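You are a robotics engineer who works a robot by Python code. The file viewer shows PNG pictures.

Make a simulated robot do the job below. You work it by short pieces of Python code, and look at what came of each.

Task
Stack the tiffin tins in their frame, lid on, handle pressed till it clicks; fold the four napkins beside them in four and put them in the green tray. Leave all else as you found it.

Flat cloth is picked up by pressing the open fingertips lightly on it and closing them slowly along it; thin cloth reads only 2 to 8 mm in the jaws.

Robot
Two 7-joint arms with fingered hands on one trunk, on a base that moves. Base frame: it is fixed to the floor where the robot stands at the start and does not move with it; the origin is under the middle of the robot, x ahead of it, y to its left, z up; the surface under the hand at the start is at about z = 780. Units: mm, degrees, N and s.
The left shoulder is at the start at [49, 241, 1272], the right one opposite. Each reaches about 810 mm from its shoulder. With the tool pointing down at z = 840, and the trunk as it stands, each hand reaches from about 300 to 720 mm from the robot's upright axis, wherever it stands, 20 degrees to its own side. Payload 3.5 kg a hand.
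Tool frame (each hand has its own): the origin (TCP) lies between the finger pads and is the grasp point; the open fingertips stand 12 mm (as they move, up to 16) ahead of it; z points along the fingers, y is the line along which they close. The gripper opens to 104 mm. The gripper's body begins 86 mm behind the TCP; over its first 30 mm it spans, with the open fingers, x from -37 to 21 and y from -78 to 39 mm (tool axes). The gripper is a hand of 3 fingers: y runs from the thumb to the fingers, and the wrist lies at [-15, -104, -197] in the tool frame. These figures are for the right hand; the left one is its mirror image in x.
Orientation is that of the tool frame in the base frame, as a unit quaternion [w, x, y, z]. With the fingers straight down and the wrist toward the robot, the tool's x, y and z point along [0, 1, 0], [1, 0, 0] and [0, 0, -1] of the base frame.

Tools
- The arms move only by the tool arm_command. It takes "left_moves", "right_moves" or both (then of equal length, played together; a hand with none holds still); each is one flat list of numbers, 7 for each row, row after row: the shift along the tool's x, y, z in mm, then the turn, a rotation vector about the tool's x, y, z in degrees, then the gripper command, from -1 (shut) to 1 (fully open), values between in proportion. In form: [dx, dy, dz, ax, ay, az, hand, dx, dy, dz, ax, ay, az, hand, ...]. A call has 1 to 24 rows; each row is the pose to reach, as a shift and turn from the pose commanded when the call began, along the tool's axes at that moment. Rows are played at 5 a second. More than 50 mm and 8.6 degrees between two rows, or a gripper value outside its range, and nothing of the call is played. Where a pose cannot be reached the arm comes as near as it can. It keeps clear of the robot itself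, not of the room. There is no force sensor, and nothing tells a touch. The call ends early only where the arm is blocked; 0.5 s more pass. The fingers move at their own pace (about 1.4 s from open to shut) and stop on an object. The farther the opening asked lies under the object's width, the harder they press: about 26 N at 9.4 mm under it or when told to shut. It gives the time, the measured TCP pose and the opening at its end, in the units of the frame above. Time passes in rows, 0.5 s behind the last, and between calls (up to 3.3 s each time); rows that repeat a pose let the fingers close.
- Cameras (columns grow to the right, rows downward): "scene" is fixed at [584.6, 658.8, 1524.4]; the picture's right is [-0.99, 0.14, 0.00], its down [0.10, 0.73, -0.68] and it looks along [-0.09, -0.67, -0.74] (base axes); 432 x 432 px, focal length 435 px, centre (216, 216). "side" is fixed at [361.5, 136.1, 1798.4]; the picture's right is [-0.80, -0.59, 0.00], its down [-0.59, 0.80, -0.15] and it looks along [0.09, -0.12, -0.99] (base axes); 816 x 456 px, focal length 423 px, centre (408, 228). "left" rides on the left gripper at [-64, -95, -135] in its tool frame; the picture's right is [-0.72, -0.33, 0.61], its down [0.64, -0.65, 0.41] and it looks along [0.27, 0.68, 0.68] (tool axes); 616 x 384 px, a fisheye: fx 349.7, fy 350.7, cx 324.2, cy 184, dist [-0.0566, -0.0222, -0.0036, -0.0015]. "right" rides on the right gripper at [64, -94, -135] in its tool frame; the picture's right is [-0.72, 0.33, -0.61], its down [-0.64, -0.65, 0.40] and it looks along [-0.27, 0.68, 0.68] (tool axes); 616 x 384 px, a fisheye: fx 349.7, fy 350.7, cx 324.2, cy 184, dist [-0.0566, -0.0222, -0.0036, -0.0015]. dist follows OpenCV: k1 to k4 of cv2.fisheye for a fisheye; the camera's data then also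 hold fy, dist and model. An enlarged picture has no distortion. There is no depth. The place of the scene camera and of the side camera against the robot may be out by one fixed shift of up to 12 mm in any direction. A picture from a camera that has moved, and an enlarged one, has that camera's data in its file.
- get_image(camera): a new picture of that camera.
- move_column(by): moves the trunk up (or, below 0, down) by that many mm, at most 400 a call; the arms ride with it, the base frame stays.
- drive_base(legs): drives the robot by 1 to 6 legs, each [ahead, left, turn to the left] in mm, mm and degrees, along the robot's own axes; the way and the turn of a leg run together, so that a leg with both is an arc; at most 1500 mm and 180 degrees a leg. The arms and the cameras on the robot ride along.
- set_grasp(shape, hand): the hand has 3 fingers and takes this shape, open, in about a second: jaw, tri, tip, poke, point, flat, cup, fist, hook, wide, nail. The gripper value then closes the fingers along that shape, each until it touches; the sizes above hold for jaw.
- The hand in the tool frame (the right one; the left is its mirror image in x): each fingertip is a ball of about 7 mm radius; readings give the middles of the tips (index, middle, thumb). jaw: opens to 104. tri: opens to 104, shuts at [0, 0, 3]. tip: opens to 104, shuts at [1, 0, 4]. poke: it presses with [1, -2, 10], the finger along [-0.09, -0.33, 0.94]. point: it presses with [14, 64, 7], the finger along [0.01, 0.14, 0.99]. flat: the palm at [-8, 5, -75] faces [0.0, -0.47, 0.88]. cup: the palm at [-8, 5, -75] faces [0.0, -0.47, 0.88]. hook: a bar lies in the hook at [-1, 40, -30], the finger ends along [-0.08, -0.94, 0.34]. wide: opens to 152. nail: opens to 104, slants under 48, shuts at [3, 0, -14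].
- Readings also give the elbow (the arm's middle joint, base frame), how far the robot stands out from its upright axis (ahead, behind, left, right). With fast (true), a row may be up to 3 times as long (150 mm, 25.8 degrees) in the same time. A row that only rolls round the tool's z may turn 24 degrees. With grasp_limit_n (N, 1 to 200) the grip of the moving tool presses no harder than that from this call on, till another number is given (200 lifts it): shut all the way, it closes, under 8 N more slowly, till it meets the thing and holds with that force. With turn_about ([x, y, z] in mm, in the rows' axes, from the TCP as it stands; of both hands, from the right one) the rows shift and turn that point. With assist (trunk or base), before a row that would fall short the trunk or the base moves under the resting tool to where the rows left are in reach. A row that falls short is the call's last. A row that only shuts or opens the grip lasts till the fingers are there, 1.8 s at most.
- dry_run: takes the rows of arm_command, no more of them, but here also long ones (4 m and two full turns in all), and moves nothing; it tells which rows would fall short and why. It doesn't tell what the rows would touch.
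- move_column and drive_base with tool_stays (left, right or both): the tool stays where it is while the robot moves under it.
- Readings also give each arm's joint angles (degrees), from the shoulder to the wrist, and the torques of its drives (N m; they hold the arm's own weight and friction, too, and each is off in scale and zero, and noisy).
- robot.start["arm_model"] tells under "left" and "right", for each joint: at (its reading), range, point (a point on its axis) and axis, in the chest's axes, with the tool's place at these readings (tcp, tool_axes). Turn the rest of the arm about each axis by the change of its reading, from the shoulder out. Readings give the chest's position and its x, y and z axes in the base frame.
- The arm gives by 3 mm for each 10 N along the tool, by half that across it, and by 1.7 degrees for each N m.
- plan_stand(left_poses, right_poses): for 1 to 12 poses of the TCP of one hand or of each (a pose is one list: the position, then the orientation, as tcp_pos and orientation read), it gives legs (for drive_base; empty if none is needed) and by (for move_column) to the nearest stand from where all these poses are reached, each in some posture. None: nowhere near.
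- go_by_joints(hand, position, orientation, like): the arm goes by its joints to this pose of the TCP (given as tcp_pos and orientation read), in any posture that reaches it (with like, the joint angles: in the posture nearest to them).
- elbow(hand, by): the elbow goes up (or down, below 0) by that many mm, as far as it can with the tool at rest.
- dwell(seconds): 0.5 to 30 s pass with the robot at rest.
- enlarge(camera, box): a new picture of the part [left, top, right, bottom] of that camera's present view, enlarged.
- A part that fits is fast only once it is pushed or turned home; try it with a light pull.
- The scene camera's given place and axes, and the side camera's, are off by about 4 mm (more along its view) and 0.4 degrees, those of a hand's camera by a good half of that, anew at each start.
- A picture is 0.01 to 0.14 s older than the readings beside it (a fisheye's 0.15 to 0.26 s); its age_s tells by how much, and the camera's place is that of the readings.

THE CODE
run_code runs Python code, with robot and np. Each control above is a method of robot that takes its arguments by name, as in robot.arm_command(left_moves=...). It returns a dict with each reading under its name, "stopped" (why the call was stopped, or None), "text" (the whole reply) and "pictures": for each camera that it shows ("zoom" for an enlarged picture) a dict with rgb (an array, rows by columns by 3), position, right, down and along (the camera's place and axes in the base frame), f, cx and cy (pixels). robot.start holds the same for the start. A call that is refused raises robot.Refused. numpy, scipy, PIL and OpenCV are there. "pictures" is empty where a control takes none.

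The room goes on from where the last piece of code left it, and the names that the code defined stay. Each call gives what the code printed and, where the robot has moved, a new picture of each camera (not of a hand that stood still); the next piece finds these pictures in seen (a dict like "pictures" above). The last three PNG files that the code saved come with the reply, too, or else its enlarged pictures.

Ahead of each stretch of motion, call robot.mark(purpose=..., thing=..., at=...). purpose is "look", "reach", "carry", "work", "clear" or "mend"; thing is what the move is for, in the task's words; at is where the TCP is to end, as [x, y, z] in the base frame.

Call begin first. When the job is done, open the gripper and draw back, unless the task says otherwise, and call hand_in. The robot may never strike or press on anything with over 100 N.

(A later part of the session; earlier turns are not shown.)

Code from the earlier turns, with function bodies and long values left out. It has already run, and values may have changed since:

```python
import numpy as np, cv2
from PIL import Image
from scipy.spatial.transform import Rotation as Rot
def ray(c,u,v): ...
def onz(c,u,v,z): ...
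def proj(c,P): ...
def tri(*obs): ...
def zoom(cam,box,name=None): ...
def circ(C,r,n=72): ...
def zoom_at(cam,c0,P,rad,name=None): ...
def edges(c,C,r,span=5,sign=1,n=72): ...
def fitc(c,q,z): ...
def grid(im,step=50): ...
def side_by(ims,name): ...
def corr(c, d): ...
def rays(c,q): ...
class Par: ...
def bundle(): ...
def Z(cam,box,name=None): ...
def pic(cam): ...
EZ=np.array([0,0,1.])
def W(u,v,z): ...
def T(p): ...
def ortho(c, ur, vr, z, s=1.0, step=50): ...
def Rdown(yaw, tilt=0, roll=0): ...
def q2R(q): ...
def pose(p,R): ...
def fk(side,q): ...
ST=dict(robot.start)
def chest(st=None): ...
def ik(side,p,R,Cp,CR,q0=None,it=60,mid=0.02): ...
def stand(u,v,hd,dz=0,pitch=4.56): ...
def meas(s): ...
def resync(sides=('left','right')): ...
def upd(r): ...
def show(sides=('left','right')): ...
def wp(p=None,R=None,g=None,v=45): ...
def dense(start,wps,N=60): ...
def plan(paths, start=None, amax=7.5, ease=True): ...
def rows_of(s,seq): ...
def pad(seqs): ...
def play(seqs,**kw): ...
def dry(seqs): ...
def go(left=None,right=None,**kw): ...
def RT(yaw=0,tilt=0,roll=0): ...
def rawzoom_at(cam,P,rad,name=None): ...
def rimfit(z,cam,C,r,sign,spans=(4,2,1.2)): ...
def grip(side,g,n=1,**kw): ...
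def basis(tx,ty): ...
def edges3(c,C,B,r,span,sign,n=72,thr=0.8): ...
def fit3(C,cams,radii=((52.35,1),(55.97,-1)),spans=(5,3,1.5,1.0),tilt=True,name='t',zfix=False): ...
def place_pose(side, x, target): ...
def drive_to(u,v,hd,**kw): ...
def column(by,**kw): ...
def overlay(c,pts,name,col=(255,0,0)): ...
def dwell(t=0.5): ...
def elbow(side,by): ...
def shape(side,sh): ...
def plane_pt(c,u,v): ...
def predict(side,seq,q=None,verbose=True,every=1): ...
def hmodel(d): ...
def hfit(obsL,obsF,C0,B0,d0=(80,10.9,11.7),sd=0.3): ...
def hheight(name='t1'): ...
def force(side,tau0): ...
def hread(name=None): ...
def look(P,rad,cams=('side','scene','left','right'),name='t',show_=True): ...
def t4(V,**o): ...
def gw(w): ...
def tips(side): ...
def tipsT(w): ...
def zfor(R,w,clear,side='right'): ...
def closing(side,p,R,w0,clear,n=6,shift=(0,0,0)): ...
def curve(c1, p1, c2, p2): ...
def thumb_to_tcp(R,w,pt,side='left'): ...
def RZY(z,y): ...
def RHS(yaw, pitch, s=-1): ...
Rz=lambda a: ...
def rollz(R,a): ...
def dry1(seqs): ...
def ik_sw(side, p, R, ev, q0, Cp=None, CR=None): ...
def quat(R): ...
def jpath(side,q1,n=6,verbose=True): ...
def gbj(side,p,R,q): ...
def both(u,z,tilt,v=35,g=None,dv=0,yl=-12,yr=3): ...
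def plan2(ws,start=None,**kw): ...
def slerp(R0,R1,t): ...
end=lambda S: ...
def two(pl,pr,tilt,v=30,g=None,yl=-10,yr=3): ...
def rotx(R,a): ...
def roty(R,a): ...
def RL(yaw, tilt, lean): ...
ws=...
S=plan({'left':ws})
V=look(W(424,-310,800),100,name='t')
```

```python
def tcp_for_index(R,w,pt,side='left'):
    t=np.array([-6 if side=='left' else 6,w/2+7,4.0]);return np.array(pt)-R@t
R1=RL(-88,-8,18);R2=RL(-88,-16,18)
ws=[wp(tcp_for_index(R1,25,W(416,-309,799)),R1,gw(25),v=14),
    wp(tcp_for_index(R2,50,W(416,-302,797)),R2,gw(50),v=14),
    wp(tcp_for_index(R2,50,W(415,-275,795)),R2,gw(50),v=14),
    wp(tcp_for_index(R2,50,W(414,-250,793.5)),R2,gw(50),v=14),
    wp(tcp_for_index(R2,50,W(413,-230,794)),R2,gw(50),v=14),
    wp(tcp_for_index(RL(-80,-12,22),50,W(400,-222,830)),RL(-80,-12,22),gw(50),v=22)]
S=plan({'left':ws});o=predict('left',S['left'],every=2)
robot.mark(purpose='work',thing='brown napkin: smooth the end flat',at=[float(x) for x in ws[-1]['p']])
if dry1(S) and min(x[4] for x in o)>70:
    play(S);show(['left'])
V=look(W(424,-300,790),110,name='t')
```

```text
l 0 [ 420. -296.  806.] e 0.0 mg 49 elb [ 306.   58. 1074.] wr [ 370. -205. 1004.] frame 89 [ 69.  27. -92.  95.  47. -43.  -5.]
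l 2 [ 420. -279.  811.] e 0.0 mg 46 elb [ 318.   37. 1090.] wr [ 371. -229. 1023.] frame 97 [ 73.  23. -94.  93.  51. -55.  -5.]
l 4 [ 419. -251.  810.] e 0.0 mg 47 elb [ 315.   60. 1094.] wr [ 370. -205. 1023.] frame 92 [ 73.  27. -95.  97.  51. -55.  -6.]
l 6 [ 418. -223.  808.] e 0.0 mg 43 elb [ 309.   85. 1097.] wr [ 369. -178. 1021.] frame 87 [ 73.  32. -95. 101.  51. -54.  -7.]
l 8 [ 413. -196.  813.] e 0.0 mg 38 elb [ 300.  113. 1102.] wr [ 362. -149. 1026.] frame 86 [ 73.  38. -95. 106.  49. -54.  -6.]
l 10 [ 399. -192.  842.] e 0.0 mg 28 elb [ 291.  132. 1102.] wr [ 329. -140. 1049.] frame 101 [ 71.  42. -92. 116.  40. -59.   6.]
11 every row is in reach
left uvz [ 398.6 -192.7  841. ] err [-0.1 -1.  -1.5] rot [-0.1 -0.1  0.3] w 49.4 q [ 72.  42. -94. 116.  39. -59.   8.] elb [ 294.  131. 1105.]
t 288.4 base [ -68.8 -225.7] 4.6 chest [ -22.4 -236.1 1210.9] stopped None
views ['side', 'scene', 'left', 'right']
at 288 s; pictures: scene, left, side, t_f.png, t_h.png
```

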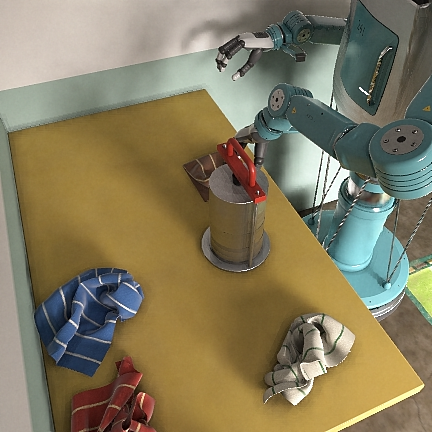

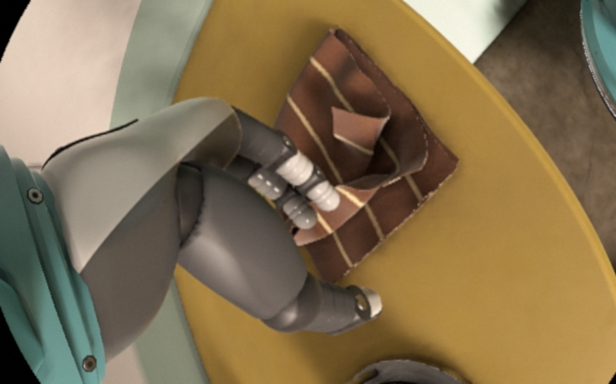

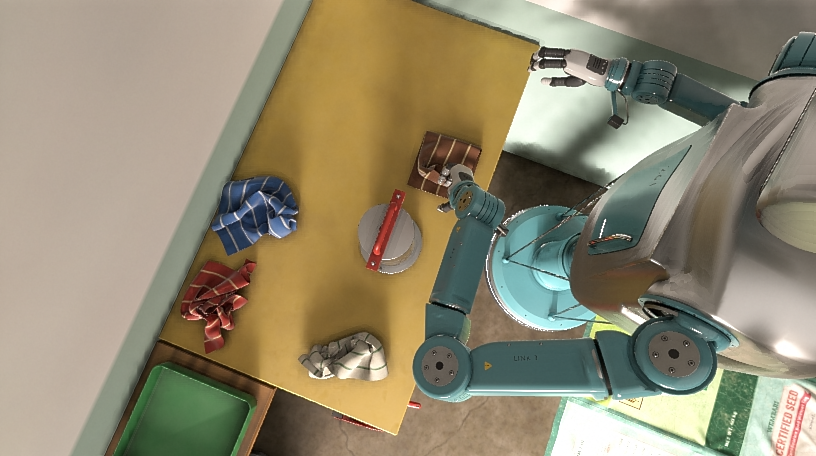

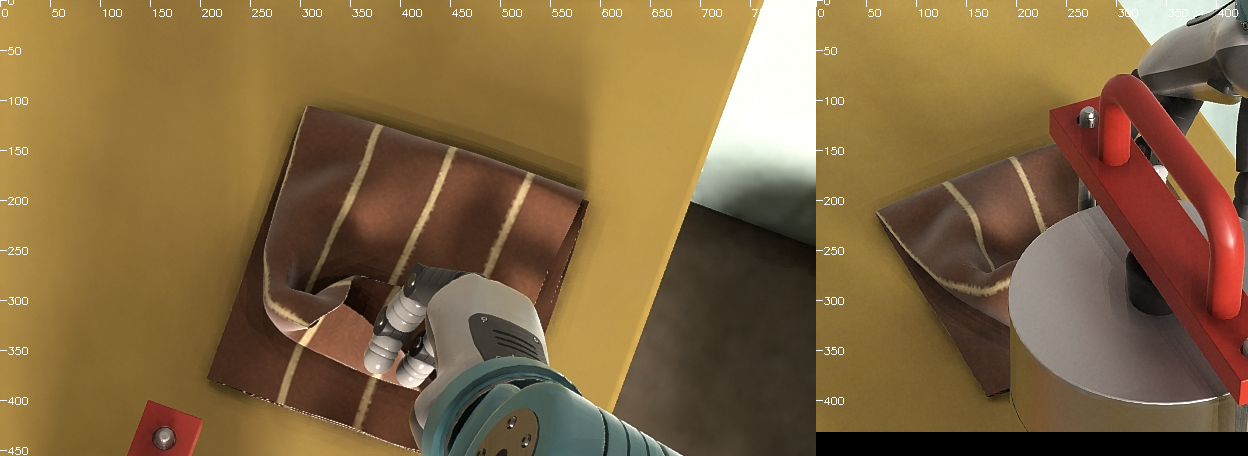

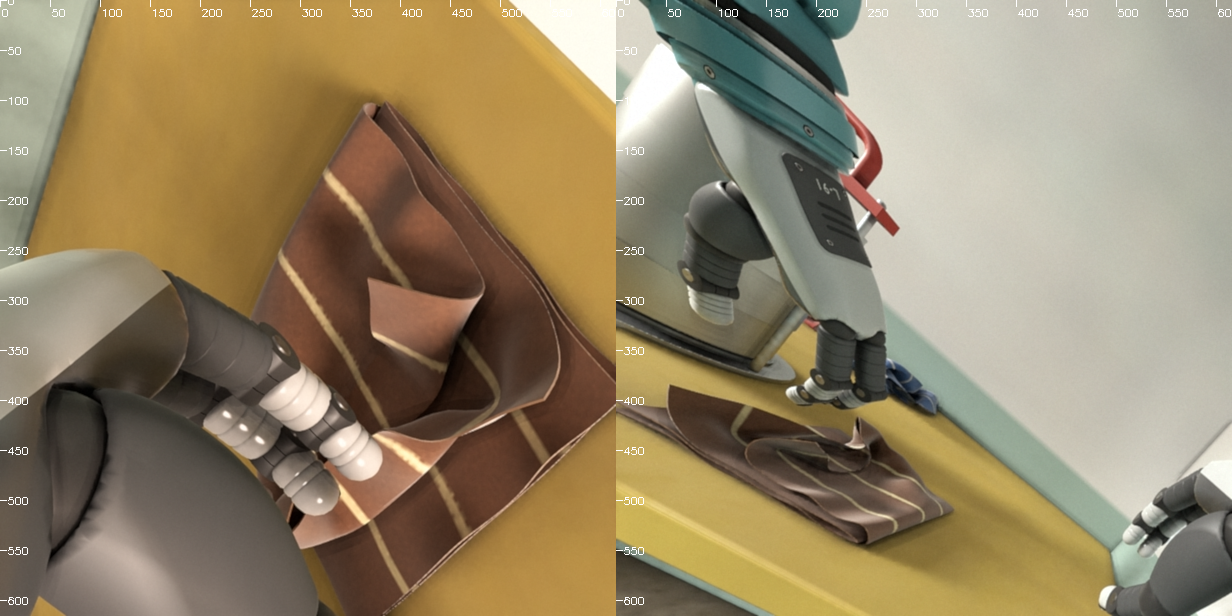

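```python
V=look(W(420,-255,790),85,name='t')
Image.fromarray(np.hstack([ortho(V['side'],(320,520),(-380,-170),785,3,20),ortho(V['left'],(320,520),(-380,-170),785,3,20)])).save('a.png')
```

```text
views ['side', 'scene', 'left', 'right']
at 288 s; pictures: t_f.png, t_h.png, a.png
```

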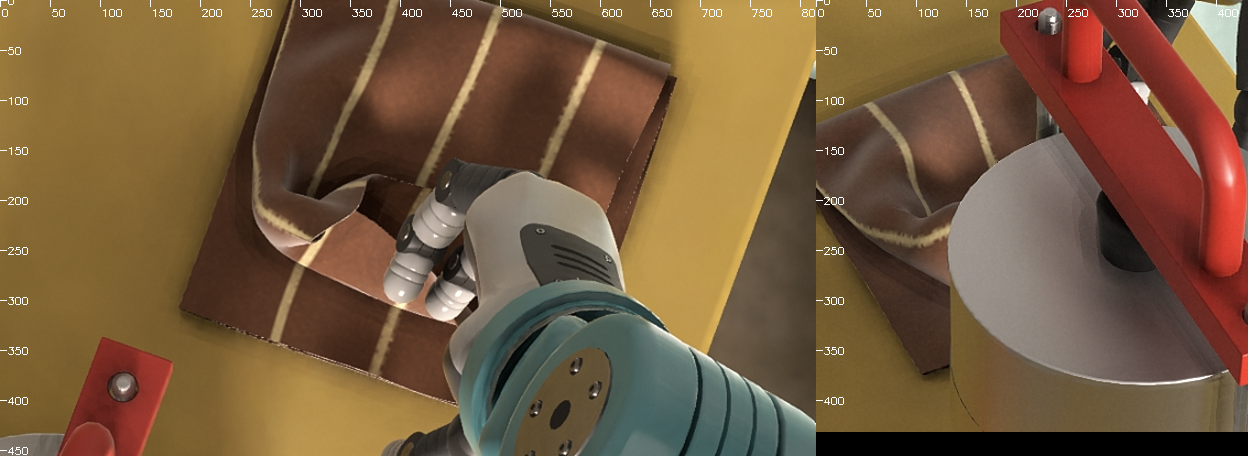

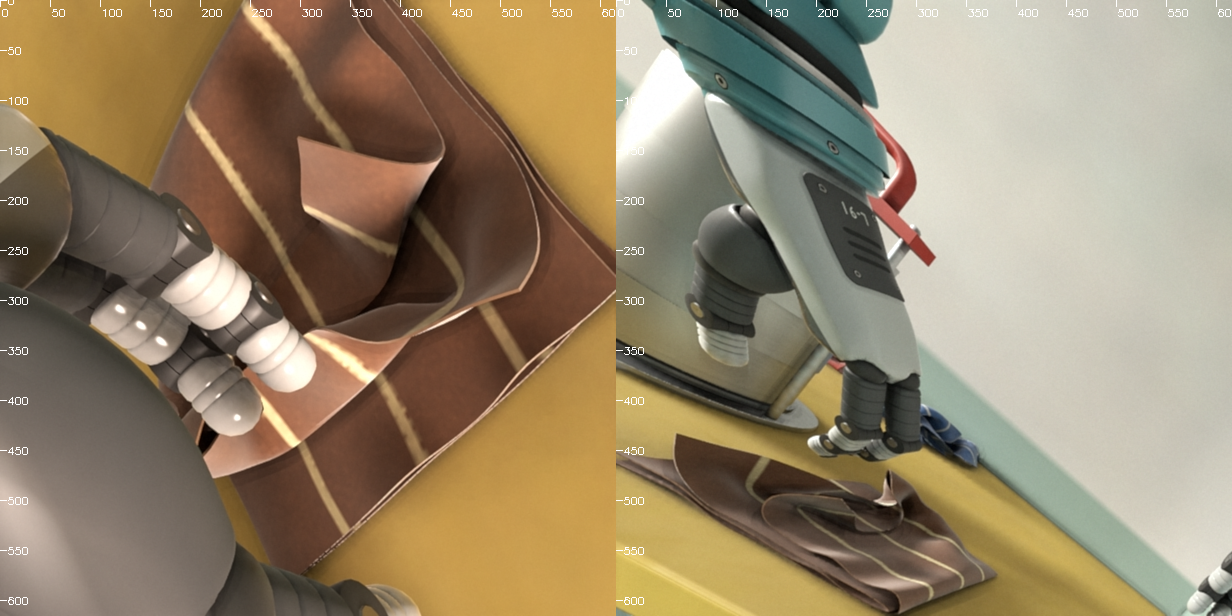

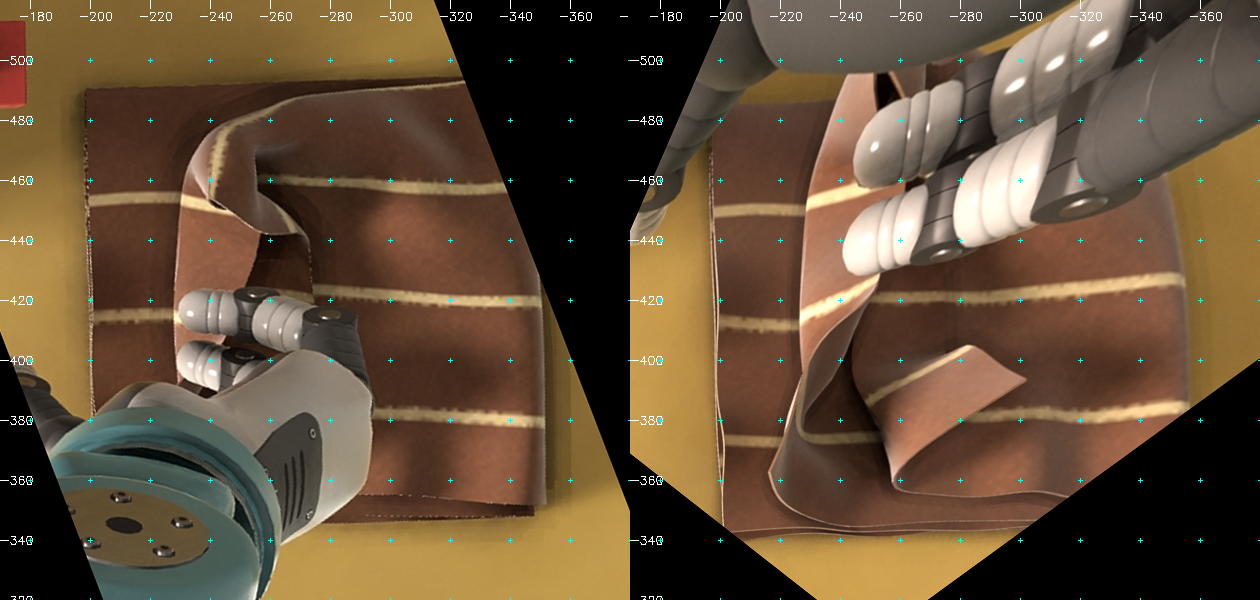

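```python
c=pic('side');Vt=look(W(750,500,800),190,cams=('side',),show_=False)
Image.fromarray(np.hstack([ortho(Vt['side'],(600,920),(350,700),825,2,50),ortho(Vt['side'],(600,920),(350,700),785,2,50)])).save('a.png')
def standC(u,v,hd_tab,cz):
    fwd=np.interp(cz,[1000,1102,1152,1211,1229,1291,1368],[120,79,61,46,40,27,11])
    Rz_=Rot.from_euler('z',hd_tab+15.2,degrees=True).as_matrix()
    return fwd,Rz_
Cp,CR=chest();print(T(Cp),np.degrees(np.arcsin(-CR[2,0])))
sh=lambda s:T(CR@fk(s,np.array(ST[s+'_joint angles']))[2][1]+Cp)
print(sh('left'),sh('right'))
```

```text
[ -22.4 -236.1 1210.9] 7.088367177779527
[  42.3   -3.6 1208.4] [ -48.1 -476.  1208.4]
at 288 s; pictures: a.png
```

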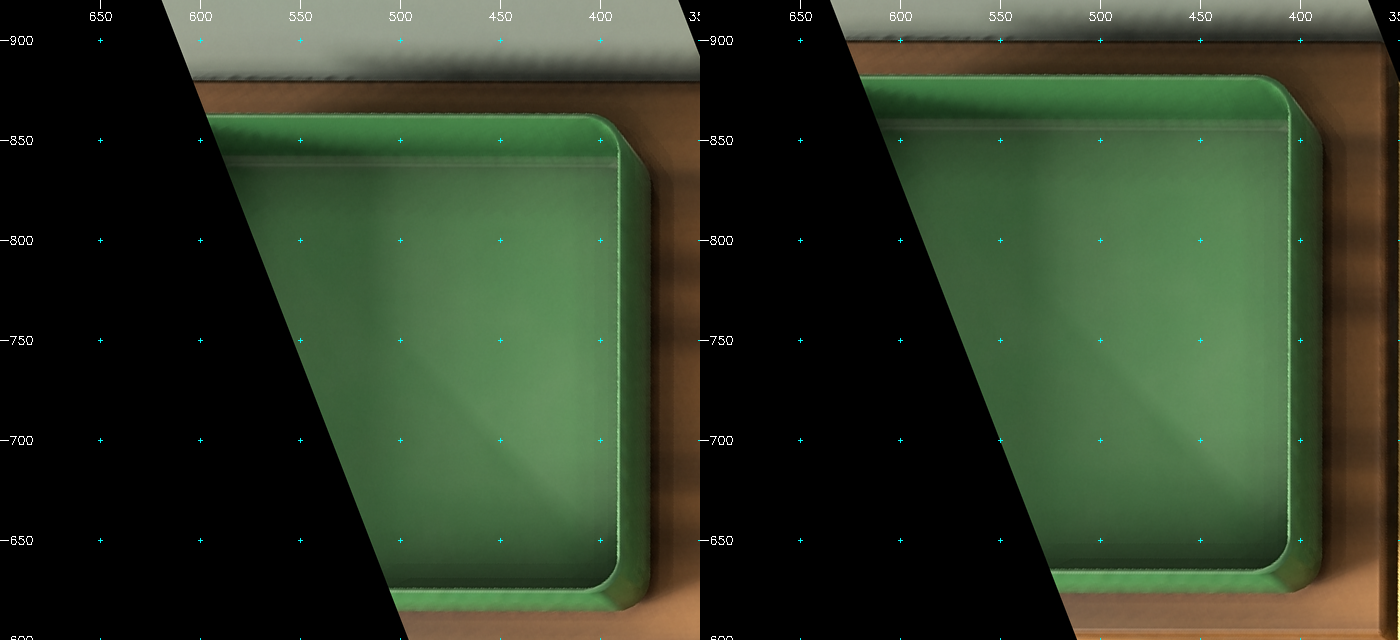

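```python
Vw=look(W(470,235,800),140,cams=('side','scene'),name='w')
Vr=look(W(805,220,800),140,cams=('side','scene'),name='r')
Vb=look(W(800,0,800),140,cams=('side','scene'),name='b')
```

```text
views ['side', 'scene']
views ['side', 'scene']
views ['side', 'scene']
at 288 s; pictures: w_f.png, r_f.png, b_f.png
```

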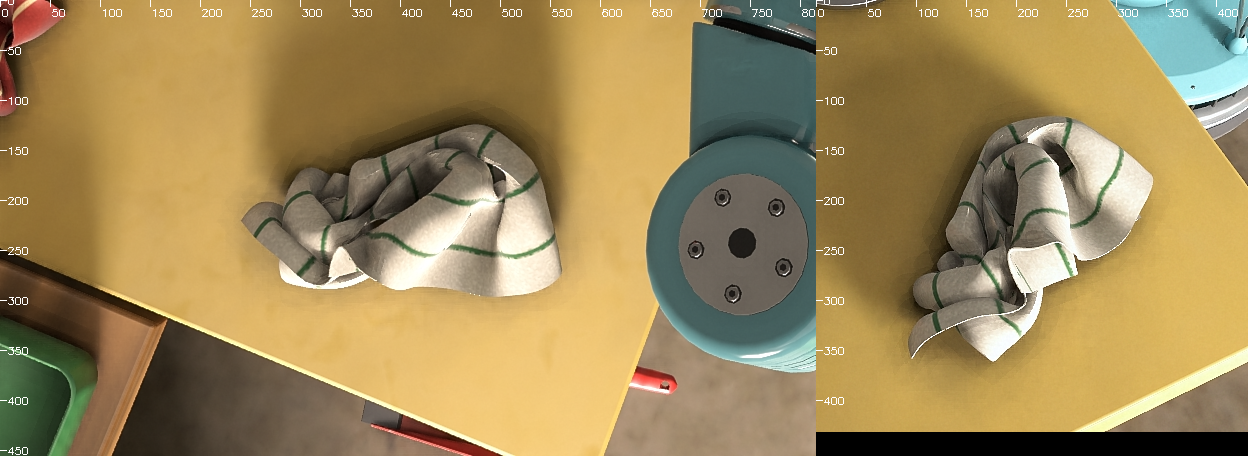

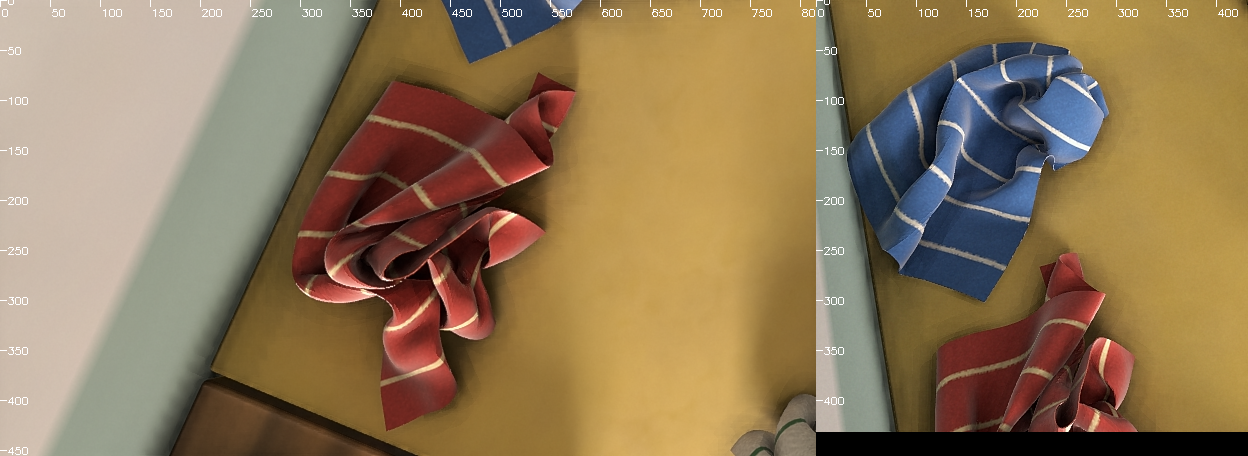

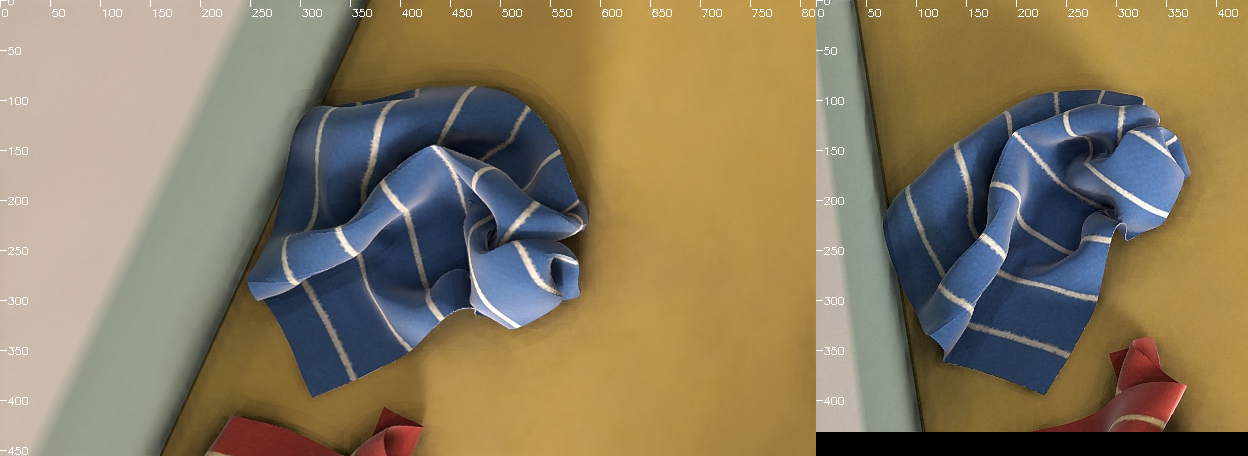

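```python
def flatpinch(side,R,pthumb,w0,z0,n=10,tilt_end=2.5):
    # thumb stays at pthumb (u,v); the fingers sweep toward it
    y=R[:,1].copy();y[2]=0;y/=np.linalg.norm(y)
    p0=W(*pthumb,z0)+y*(w0/2+7.5);out=[]
    for i in range(1,n+1):
        t=i/n;out.append((p0-y*(w0/2)*t-EZ*0.5*t,rotx(R,-tilt_end*max(0,(t-0.5)*2)),gw(w0*(1-t))))
    return p0,out+[out[-1]]
print(np.round(T(rotx(RL(-88,0,0),-3)[:,2]),3),np.round(T(RL(-88,3,0)[:,2]),3))
Rp=RL(-88,0.3,8);w0=46
p0,cl=flatpinch('left',Rp,(426,-307),w0,789.8)
S=plan({'left':[wp(W(410,-280,846),RL(-86,-6,16),gw(w0)),wp(p0+[0,0,25],Rp,v=30),wp(p0+[0,0,8],Rp,v=14)]})
S['left']+=[(p0,Rp,gw(w0))]
o=predict('left',S['left']+cl,every=4)
robot.mark(purpose='reach',thing='brown napkin',at=[float(x) for x in cl[-1][0]])
if dry1({'left':S['left']+cl}) and min(x[4] for x in o)>70:
    play(S);show(['left']);print(ST['left_fingertips'],tips('left'))
V=look(W(424,-335,790),70,cams=('left','right'),name='t')
```

```text
[ 0.  -0.1 -1. ] [ 0.  -0.1 -1. ]
l 0 [ 401. -216.  845.] e 0.0 mg 31 elb [ 301.  115. 1104.] wr [ 336. -157. 1050.] frame 113 [ 73.  38. -93. 113.  42. -57.   6.]
l 4 [ 427. -336.  819.] e 0.0 mg 43 elb [ 315.   24. 1080.] wr [ 410. -232. 1016.] frame 80 [ 71.  20. -89.  83.  68. -41. -17.]
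l 8 [ 427. -335.  790.] e 0.0 mg 42 elb [ 309.   18. 1066.] wr [ 411. -230.  987.] frame 76 [ 68.  19. -90.  78.  69. -38. -20.]
l 12 [ 427. -326.  790.] e 0.0 mg 44 elb [ 308.   27. 1067.] wr [ 411. -221.  986.] frame 72 [ 68.  21. -90.  80.  69. -38. -20.]
l 16 [ 426. -317.  789.] e 0.0 mg 46 elb [ 305.   41. 1065.] wr [ 410. -205.  982.] frame 66 [ 67.  23. -89.  82.  70. -36. -22.]
l 18 [ 426. -314.  789.] e 0.0 mg 47 elb [ 304.   44. 1064.] wr [ 410. -201.  981.] frame 65 [ 67.  24. -89.  82.  71. -35. -23.]
19 every row is in reach
views ['left', 'right']
at 288 s; pictures: scene, side, t_h.png
```

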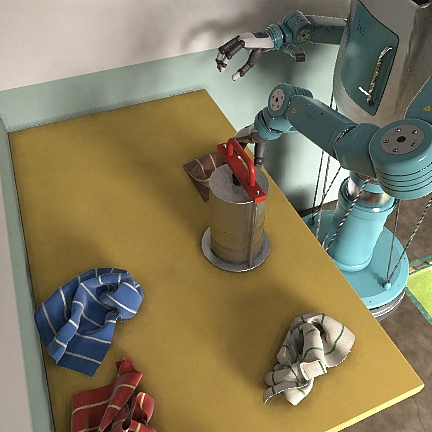

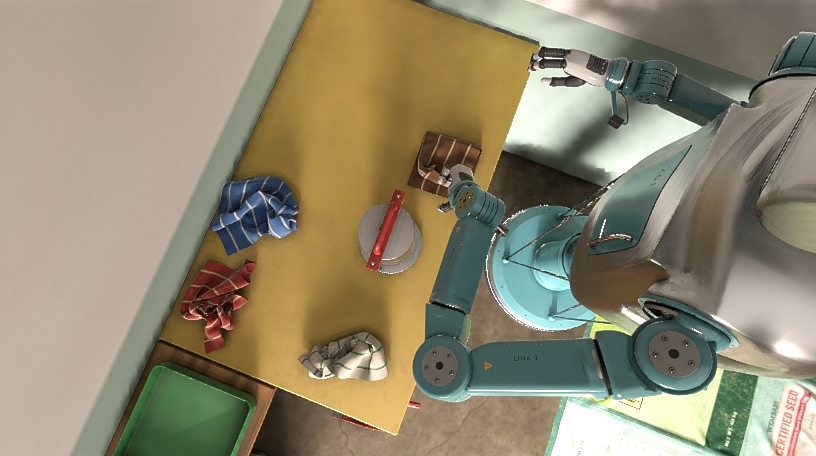

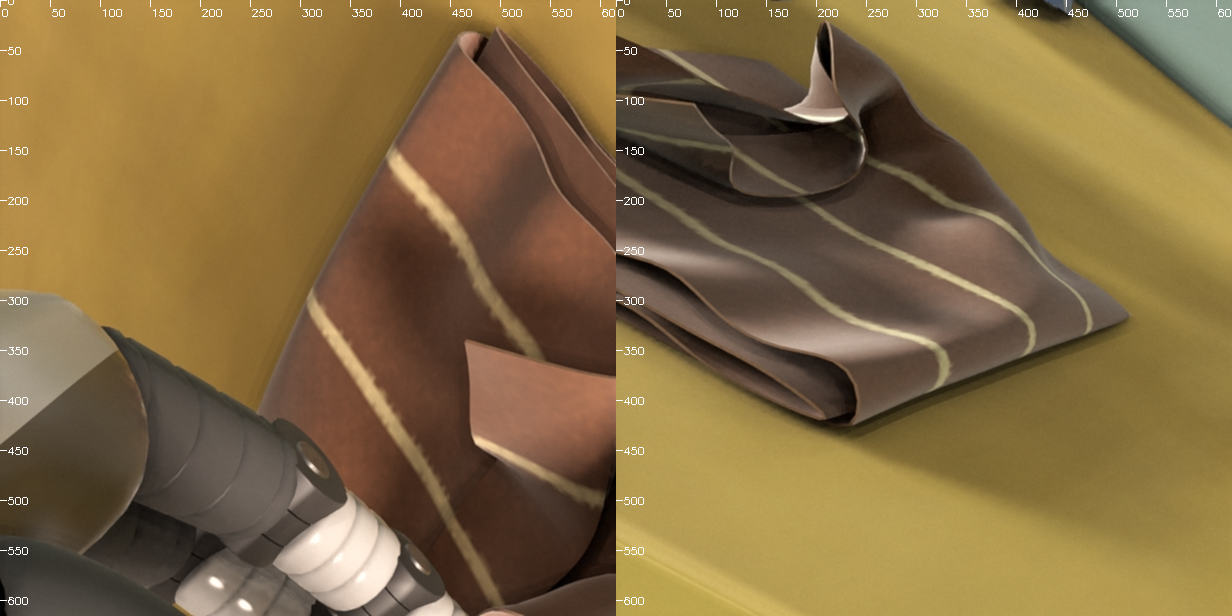

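```python
TZ=781.0
def ftips(w,side='left'): return np.array([[-6,w/2+7,4.2],[11,w/2+7,3.8],[0,-w/2-8,3.0]])*([1,1,1] if side=='left' else [-1,1,1])
def level(yaw,lean,w,dh,press=3.0,side='left'):
    # tilt so that the thumb stands dh above the lowest finger; z so that this finger presses
    from scipy.optimize import brentq
    f=lambda t:(lambda o:o[2,2]-o[:2,2].min()-dh)(ftips(w,side)@RL(yaw,t,lean).T)
    t=brentq(f,-20,20);R=RL(yaw,t,lean);o=ftips(w,side)@R.T
    return R,TZ+7-o[:2,2].min()-press,t
print(level(-88,3,50,0.3)[1:])
w0=46;Rp,z0,t=level(-86,15,w0,1.0);print(z0,t)
p0,cl=flatpinch('left',Rp,(426,-307),w0,z0)
S=plan({'left':[wp(W(410,-280,846),RL(-86,-6,18),gw(w0)),wp(p0+[0,0,25],Rp,v=30),wp(p0+[0,0,8],Rp,v=14)]})
S['left']+=[(p0,Rp,gw(w0))]
o=predict('left',S['left']+cl,every=4)
if dry1({'left':S['left']+cl}) and min(x[4] for x in o)>78:
    play(S);show(['left']);print(ST['left_fingertips'],tips('left'))
V=look(W(424,-335,790),70,cams=('left','right'),name='t')
```

```text
(np.float64(788.9107456710819), 1.0685032276906383)
789.766140761804 1.6072712311430448
l 0 [ 400. -216.  845.] e 0.0 mg 31 elb [ 301.  115. 1105.] wr [ 336. -158. 1051.] frame 113 [ 73.  38. -93. 113.  42. -57.   6.]
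l 4 [ 428. -336.  819.] e 0.0 mg 45 elb [ 312.   33. 1076.] wr [ 384. -230. 1011.] frame 89 [ 70.  22. -91.  89.  52. -40.  -4.]
l 8 [ 428. -335.  790.] e 0.0 mg 44 elb [ 306.   28. 1062.] wr [ 384. -228.  981.] frame 86 [ 67.  21. -92.  85.  51. -36.  -5.]
l 12 [ 427. -326.  790.] e 0.0 mg 46 elb [ 305.   37. 1063.] wr [ 383. -219.  981.] frame 84 [ 67.  23. -92.  86.  50. -36.  -5.]
l 16 [ 427. -317.  789.] e 0.0 mg 48 elb [ 302.   51. 1062.] wr [ 383. -203.  977.] frame 79 [ 66.  25. -92.  88.  51. -33.  -6.]
l 18 [ 427. -314.  789.] e 0.0 mg 49 elb [ 301.   54. 1062.] wr [ 383. -199.  976.] frame 78 [ 66.  26. -92.  88.  51. -32.  -7.]
19 every row is in reach
left uvz [ 427.7 -339.8  793.4] err [-0.5 -2.4  3.6] rot [-0.  -0.1 -0. ] w 47.3 q [ 67.  20. -91.  84.  50. -36.  -5.] elb [ 306.   25. 1063.]
t 290.5 base [ -68.9 -225.6] 4.6 chest [ -23.3 -236.  1211.3] stopped None
[[-6.8, 30.1, 4.2], [10.8, 31.4, 4.0], [1.4, -32.1, 3.5]] [[ 424.3 -370.4  788.4]
 [ 441.3 -370.4  793.2]
 [ 427.7 -307.7  789.5]]
views ['left', 'right']
at 290 s; pictures: scene, left, side, t_h.png
```

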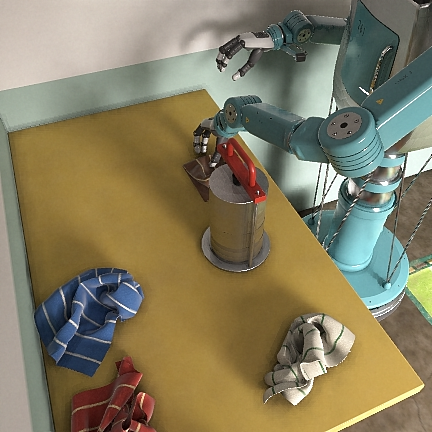

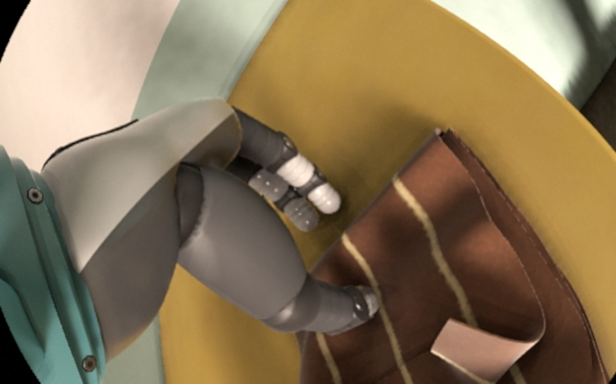

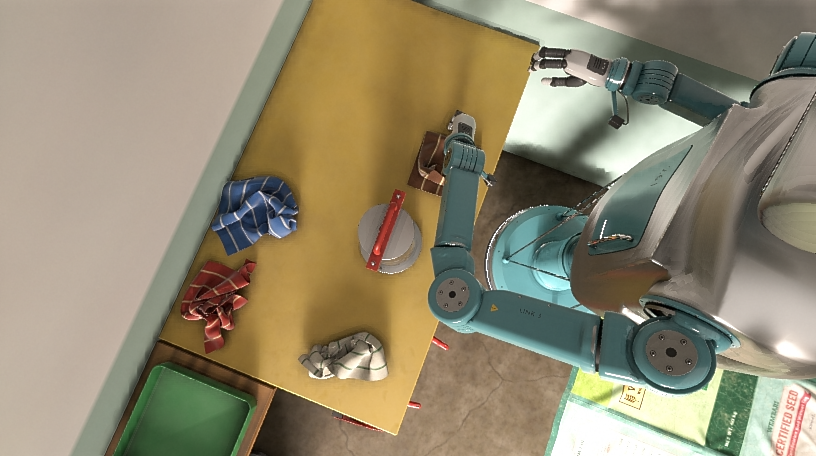

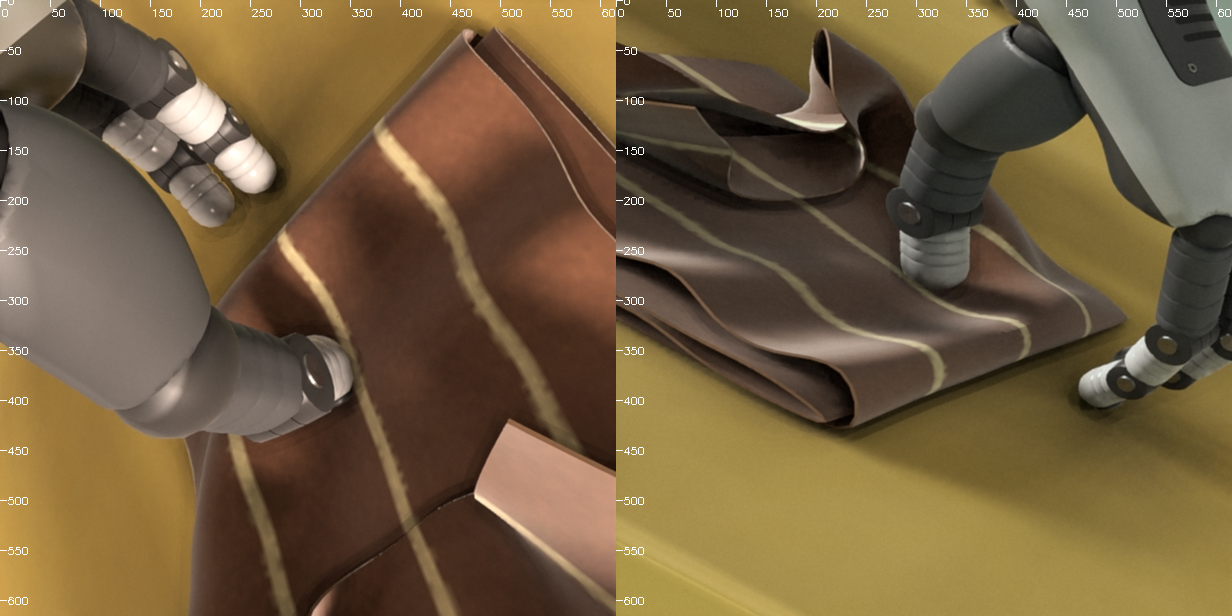

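```python
Rc=cl[-1][1]
S=plan({'left':[wp(W(426,-312,812),Rc,-1,v=12),wp(W(412,-290,870),RL(-80,0,15),-1,v=25),wp(W(375,-270,935),RL(-65,0,12),-1,v=30)]},start={'left':cl[-1]})
o=predict('left',S['left'],every=3)
robot.mark(purpose='carry',thing='brown napkin',at=[float(x) for x in S['left'][-1][0]])
if dry1({'left':cl+S['left']}) and min(x[4] for x in o)>75:
    play({'left':cl},grasp_limit_n=14);print(ST['left_width'],tips('left'))
    play(S);dwell(0.5);show(['left'])
V=look(W(375,-270,875),110,name='t')
```

```text
l 0 [ 426. -314.  796.] e 0.0 mg 49 elb [ 302.   56. 1066.] wr [ 383. -199.  983.] frame 79 [ 67.  26. -91.  89.  51. -33.  -7.]
l 3 [ 419. -298.  850.] e 0.0 mg 43 elb [ 308.   75. 1089.] wr [ 369. -195. 1043.] frame 96 [ 71.  30. -89. 101.  49. -45.   3.]
l 6 [ 384. -273.  923.] e 0.0 mg 25 elb [ 311.   92. 1109.] wr [ 318. -188. 1120.] frame 147 [ 74.  34. -83. 119.  44. -66.  26.]
l 7 [ 375. -270.  935.] e 0.0 mg 22 elb [ 312.   93. 1111.] wr [ 307. -186. 1131.] frame 155 [ 75.  34. -82. 122.  43. -70.  31.]
19 every row is in reach
8.8 [[ 422.3 -328.4  788.5]
 [ 438.6 -327.3  792.3]
 [ 425.7 -314.6  792.4]]
left uvz [ 374.9 -270.7  933.8] err [-0.1 -0.7 -1.2] rot [-0.1 -0.2 -0.1] w 3.2 q [ 74.  34. -81. 122.  42. -70.  31.] elb [ 311.   93. 1107.]
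t 296.5 base [ -68.8 -225.7] 4.6 chest [ -22.5 -236.1 1211.4] stopped None
views ['side', 'scene', 'left', 'right']
at 297 s; pictures: scene, left, side, t_f.png, t_h.png
```

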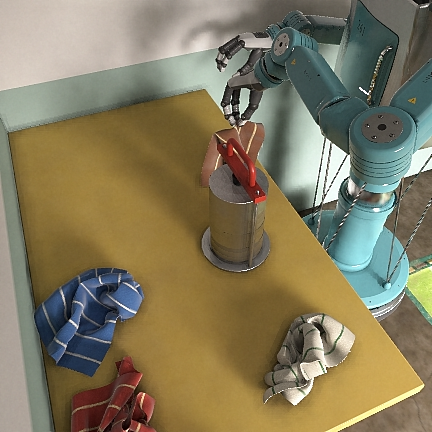

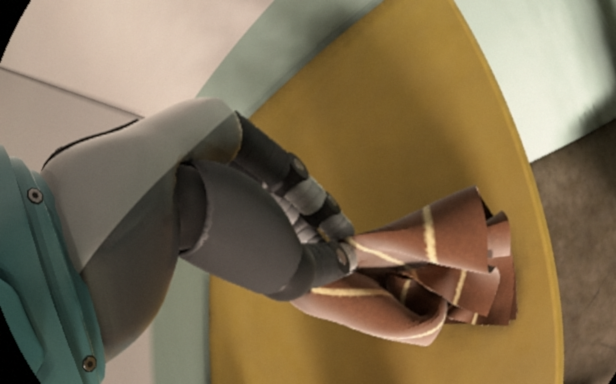

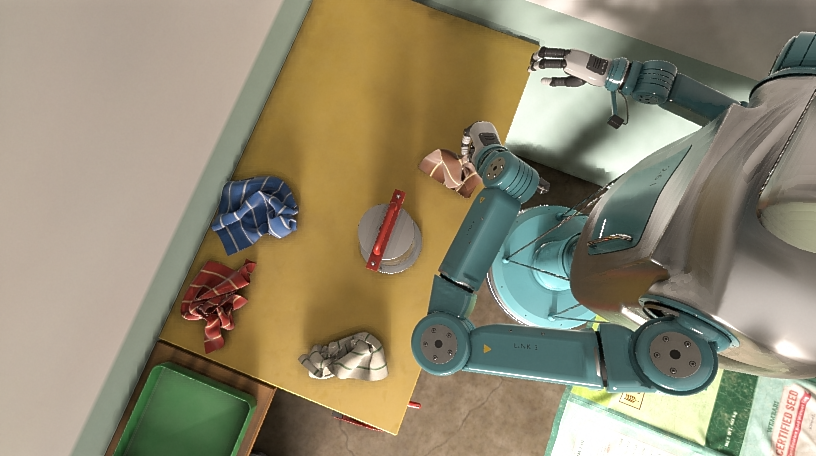

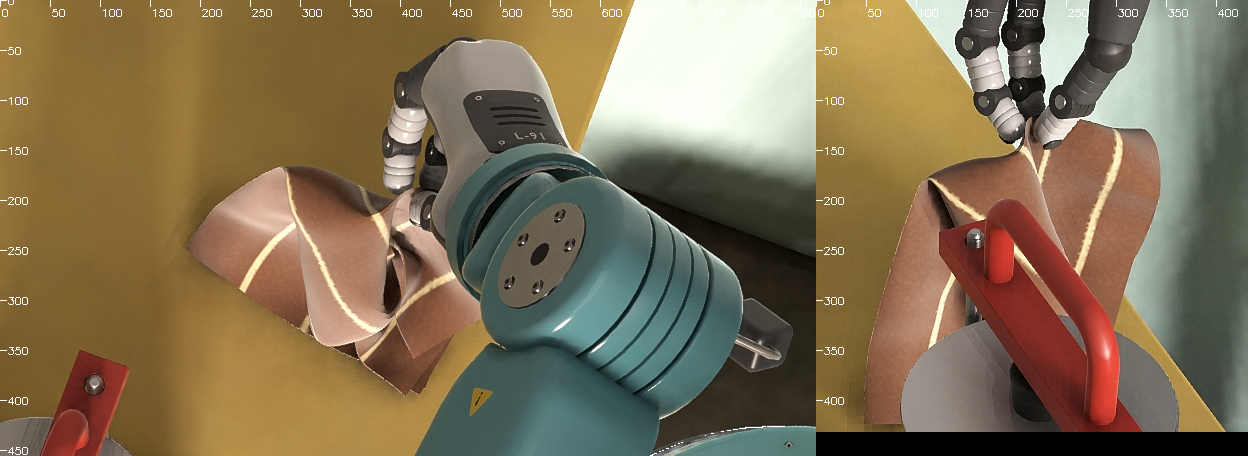

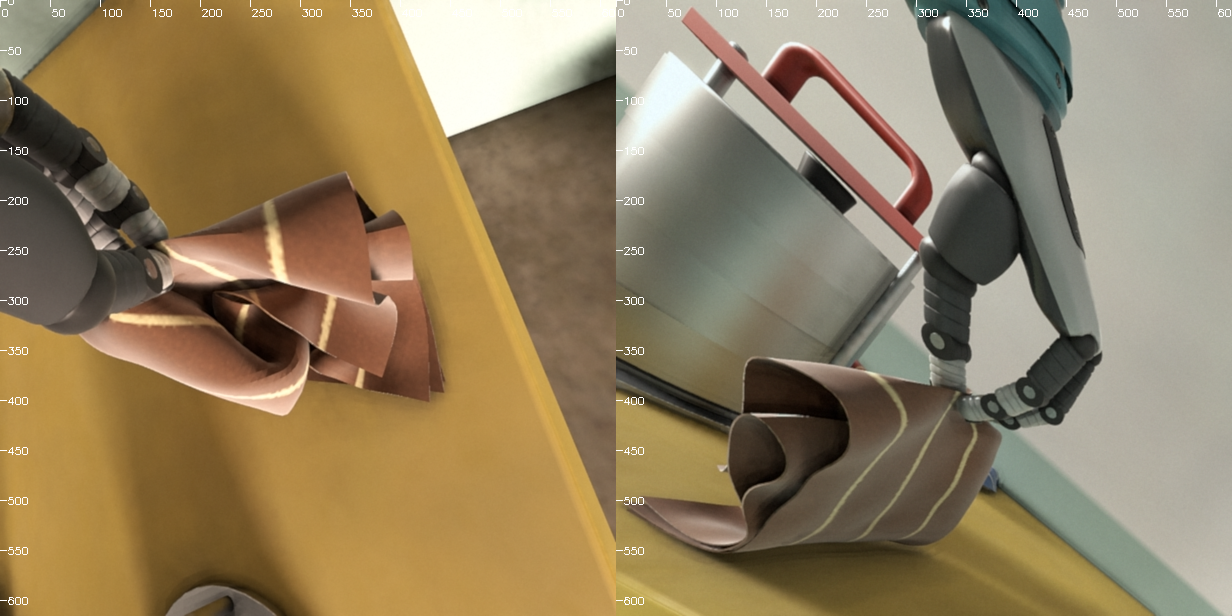

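```python
S=plan({'left':[wp(W(385,-275,990),RL(-48,15,8),v=25),wp(W(385,-280,1035),RL(-35,30,5),v=25)]})
o=predict('left',S['left'],every=2)
robot.mark(purpose='mend',thing='brown napkin',at=[float(x) for x in S['left'][-1][0]])
if dry1(S) and min(x[4] for x in o)>75:
    play(S);dwell(1.5);show(['left'])
V=look(W(385,-280,920),150,name='t')
Image.fromarray(np.hstack([np.array(Image.fromarray(zoom('scene',[372,230,432,340])['rgb']).resize((456,456))),zoom('side',[520,290,816,456])['rgb']])).save('a.png')
```

```text
l 0 [ 378. -271.  945.] e 0.0 mg 20 elb [ 310.   96. 1107.] wr [ 303. -182. 1137.] frame 158 [ 73.  35. -79. 124.  40. -71.  35.]
l 2 [ 384. -274.  978.] e 0.0 mg 15 elb [ 304.  102. 1100.] wr [ 284. -172. 1150.] frame 170 [ 71.  36. -75. 129.  31. -75.  47.]
l 4 [ 385. -277. 1012.] e 0.0 mg 8 elb [ 301.   97. 1087.] wr [ 253. -170. 1157.] frame 177 [ 68.  34. -73. 136.  18. -82.  59.]
l 6 [ 385. -280. 1035.] e 0.0 mg 5 elb [ 299.   86. 1076.] wr [ 229. -173. 1154.] frame 176 [ 66.  32. -74. 139.   6. -89.  65.]
7 every row is in reach
left uvz [ 384.7 -280.6 1032.9] err [-0.3 -0.6 -2.1] rot [-0.1 -0.2  0.2] w 3.2 q [ 66.  32. -75. 139.   5. -89.  65.] elb [ 300.   85. 1075.]
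t 300.9 base [ -68.8 -225.7] 4.6 chest [ -22.5 -236.1 1211.1] stopped None
views ['side', 'scene', 'left', 'right']
at 302 s; pictures: scene, left, side, t_f.png, t_h.png, a.png
```

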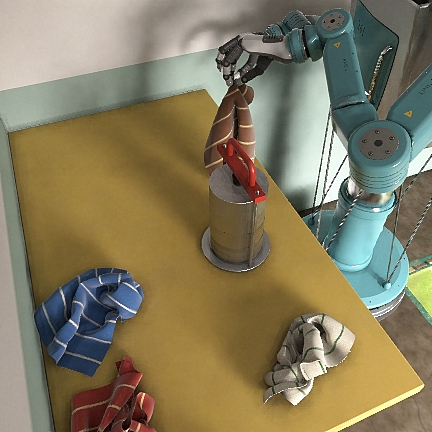

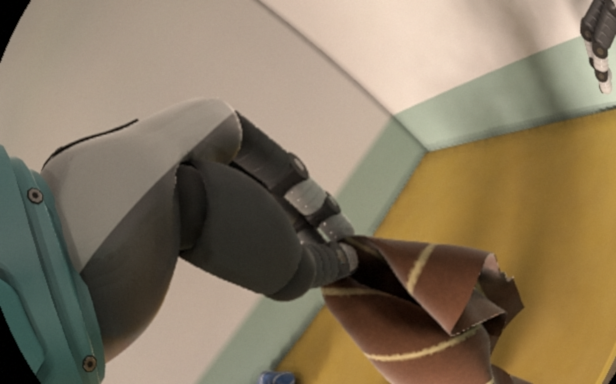

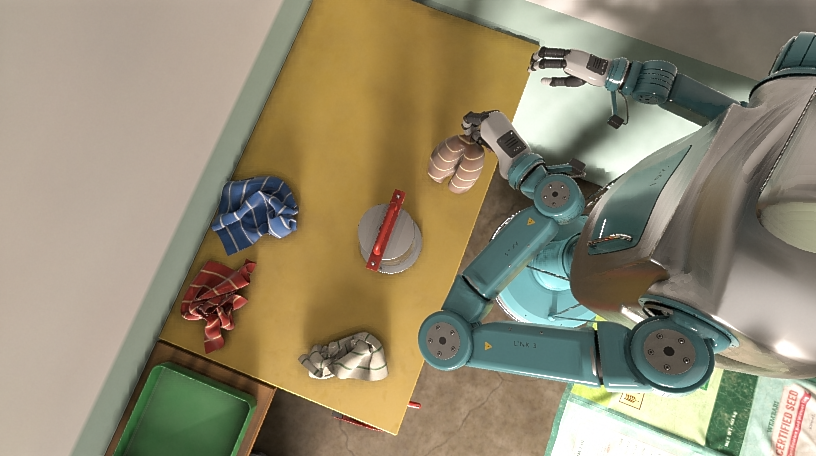

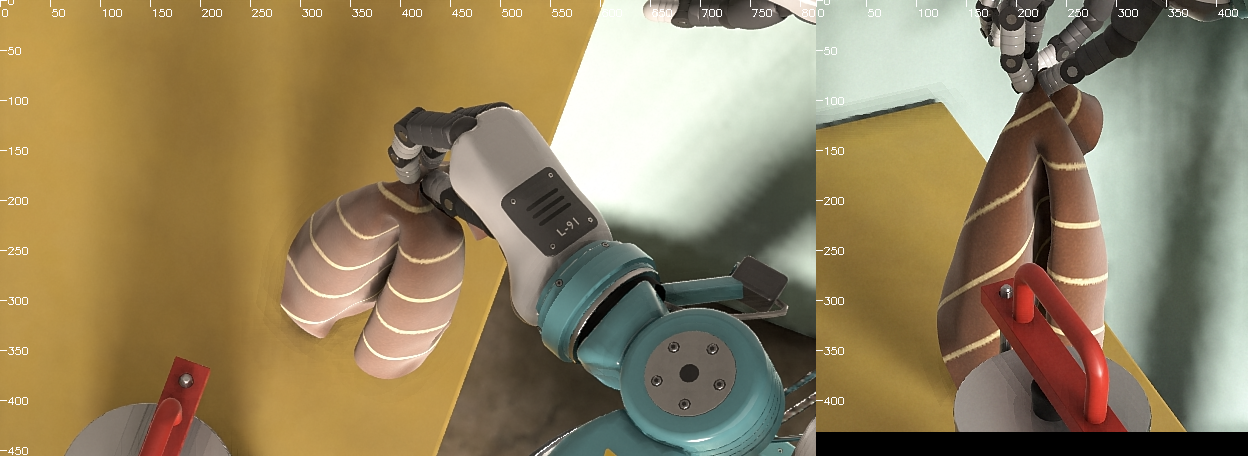

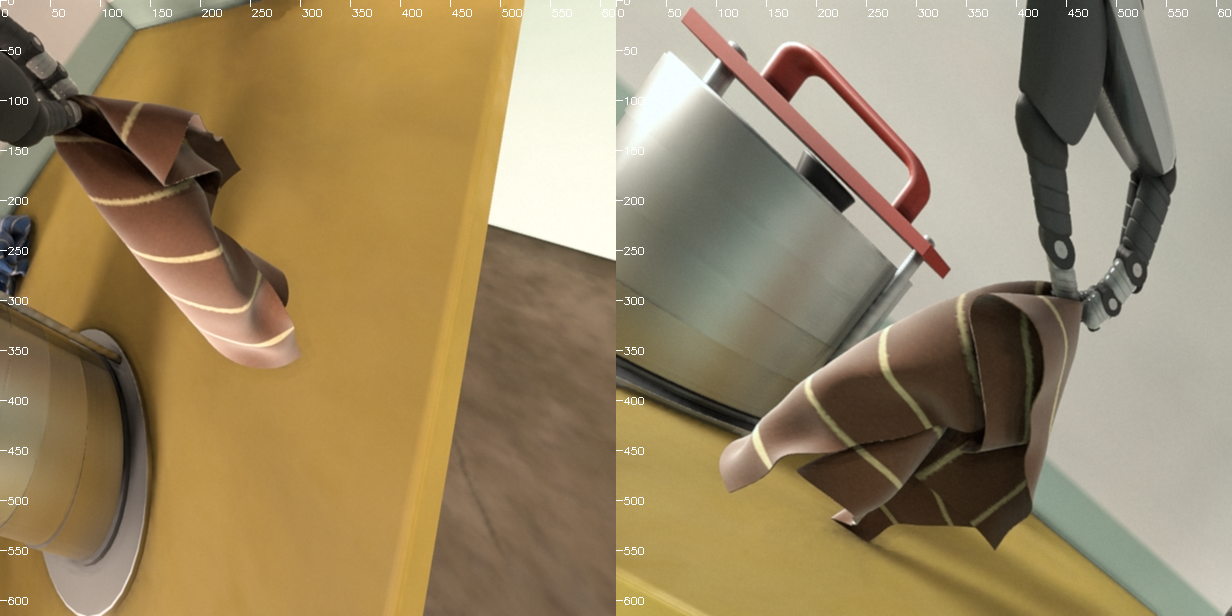

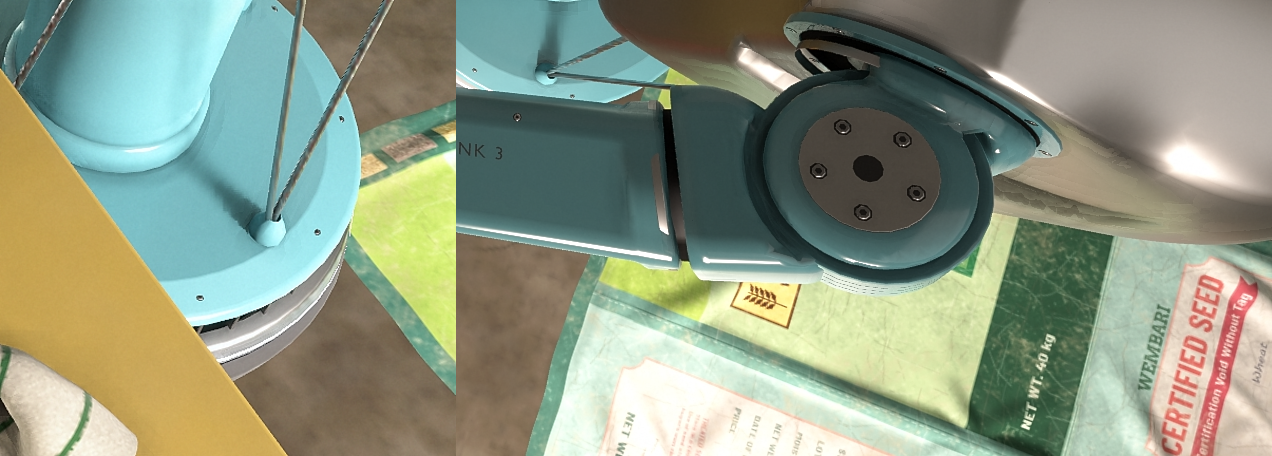

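```python
print(t4(V,left=(298,355),right=(113,490)),t4(V,left=(240,168),right=(380,548)),t4(V,left=(166,184),right=(368,450)))
V=look(W(385,-240,820),85,cams=('left','right','side'),name='t')
```

```text
(array([ 344.8, -241.1,  810.7]), array([0.2, 0.2])) (array([ 394.2, -336. ,  856.5]), array([0.3, 0.3])) (array([ 404.3, -284.1,  909.8]), array([0.5, 0.5]))
views ['left', 'right', 'side']
at 302 s; pictures: t_f.png, t_h.png
```

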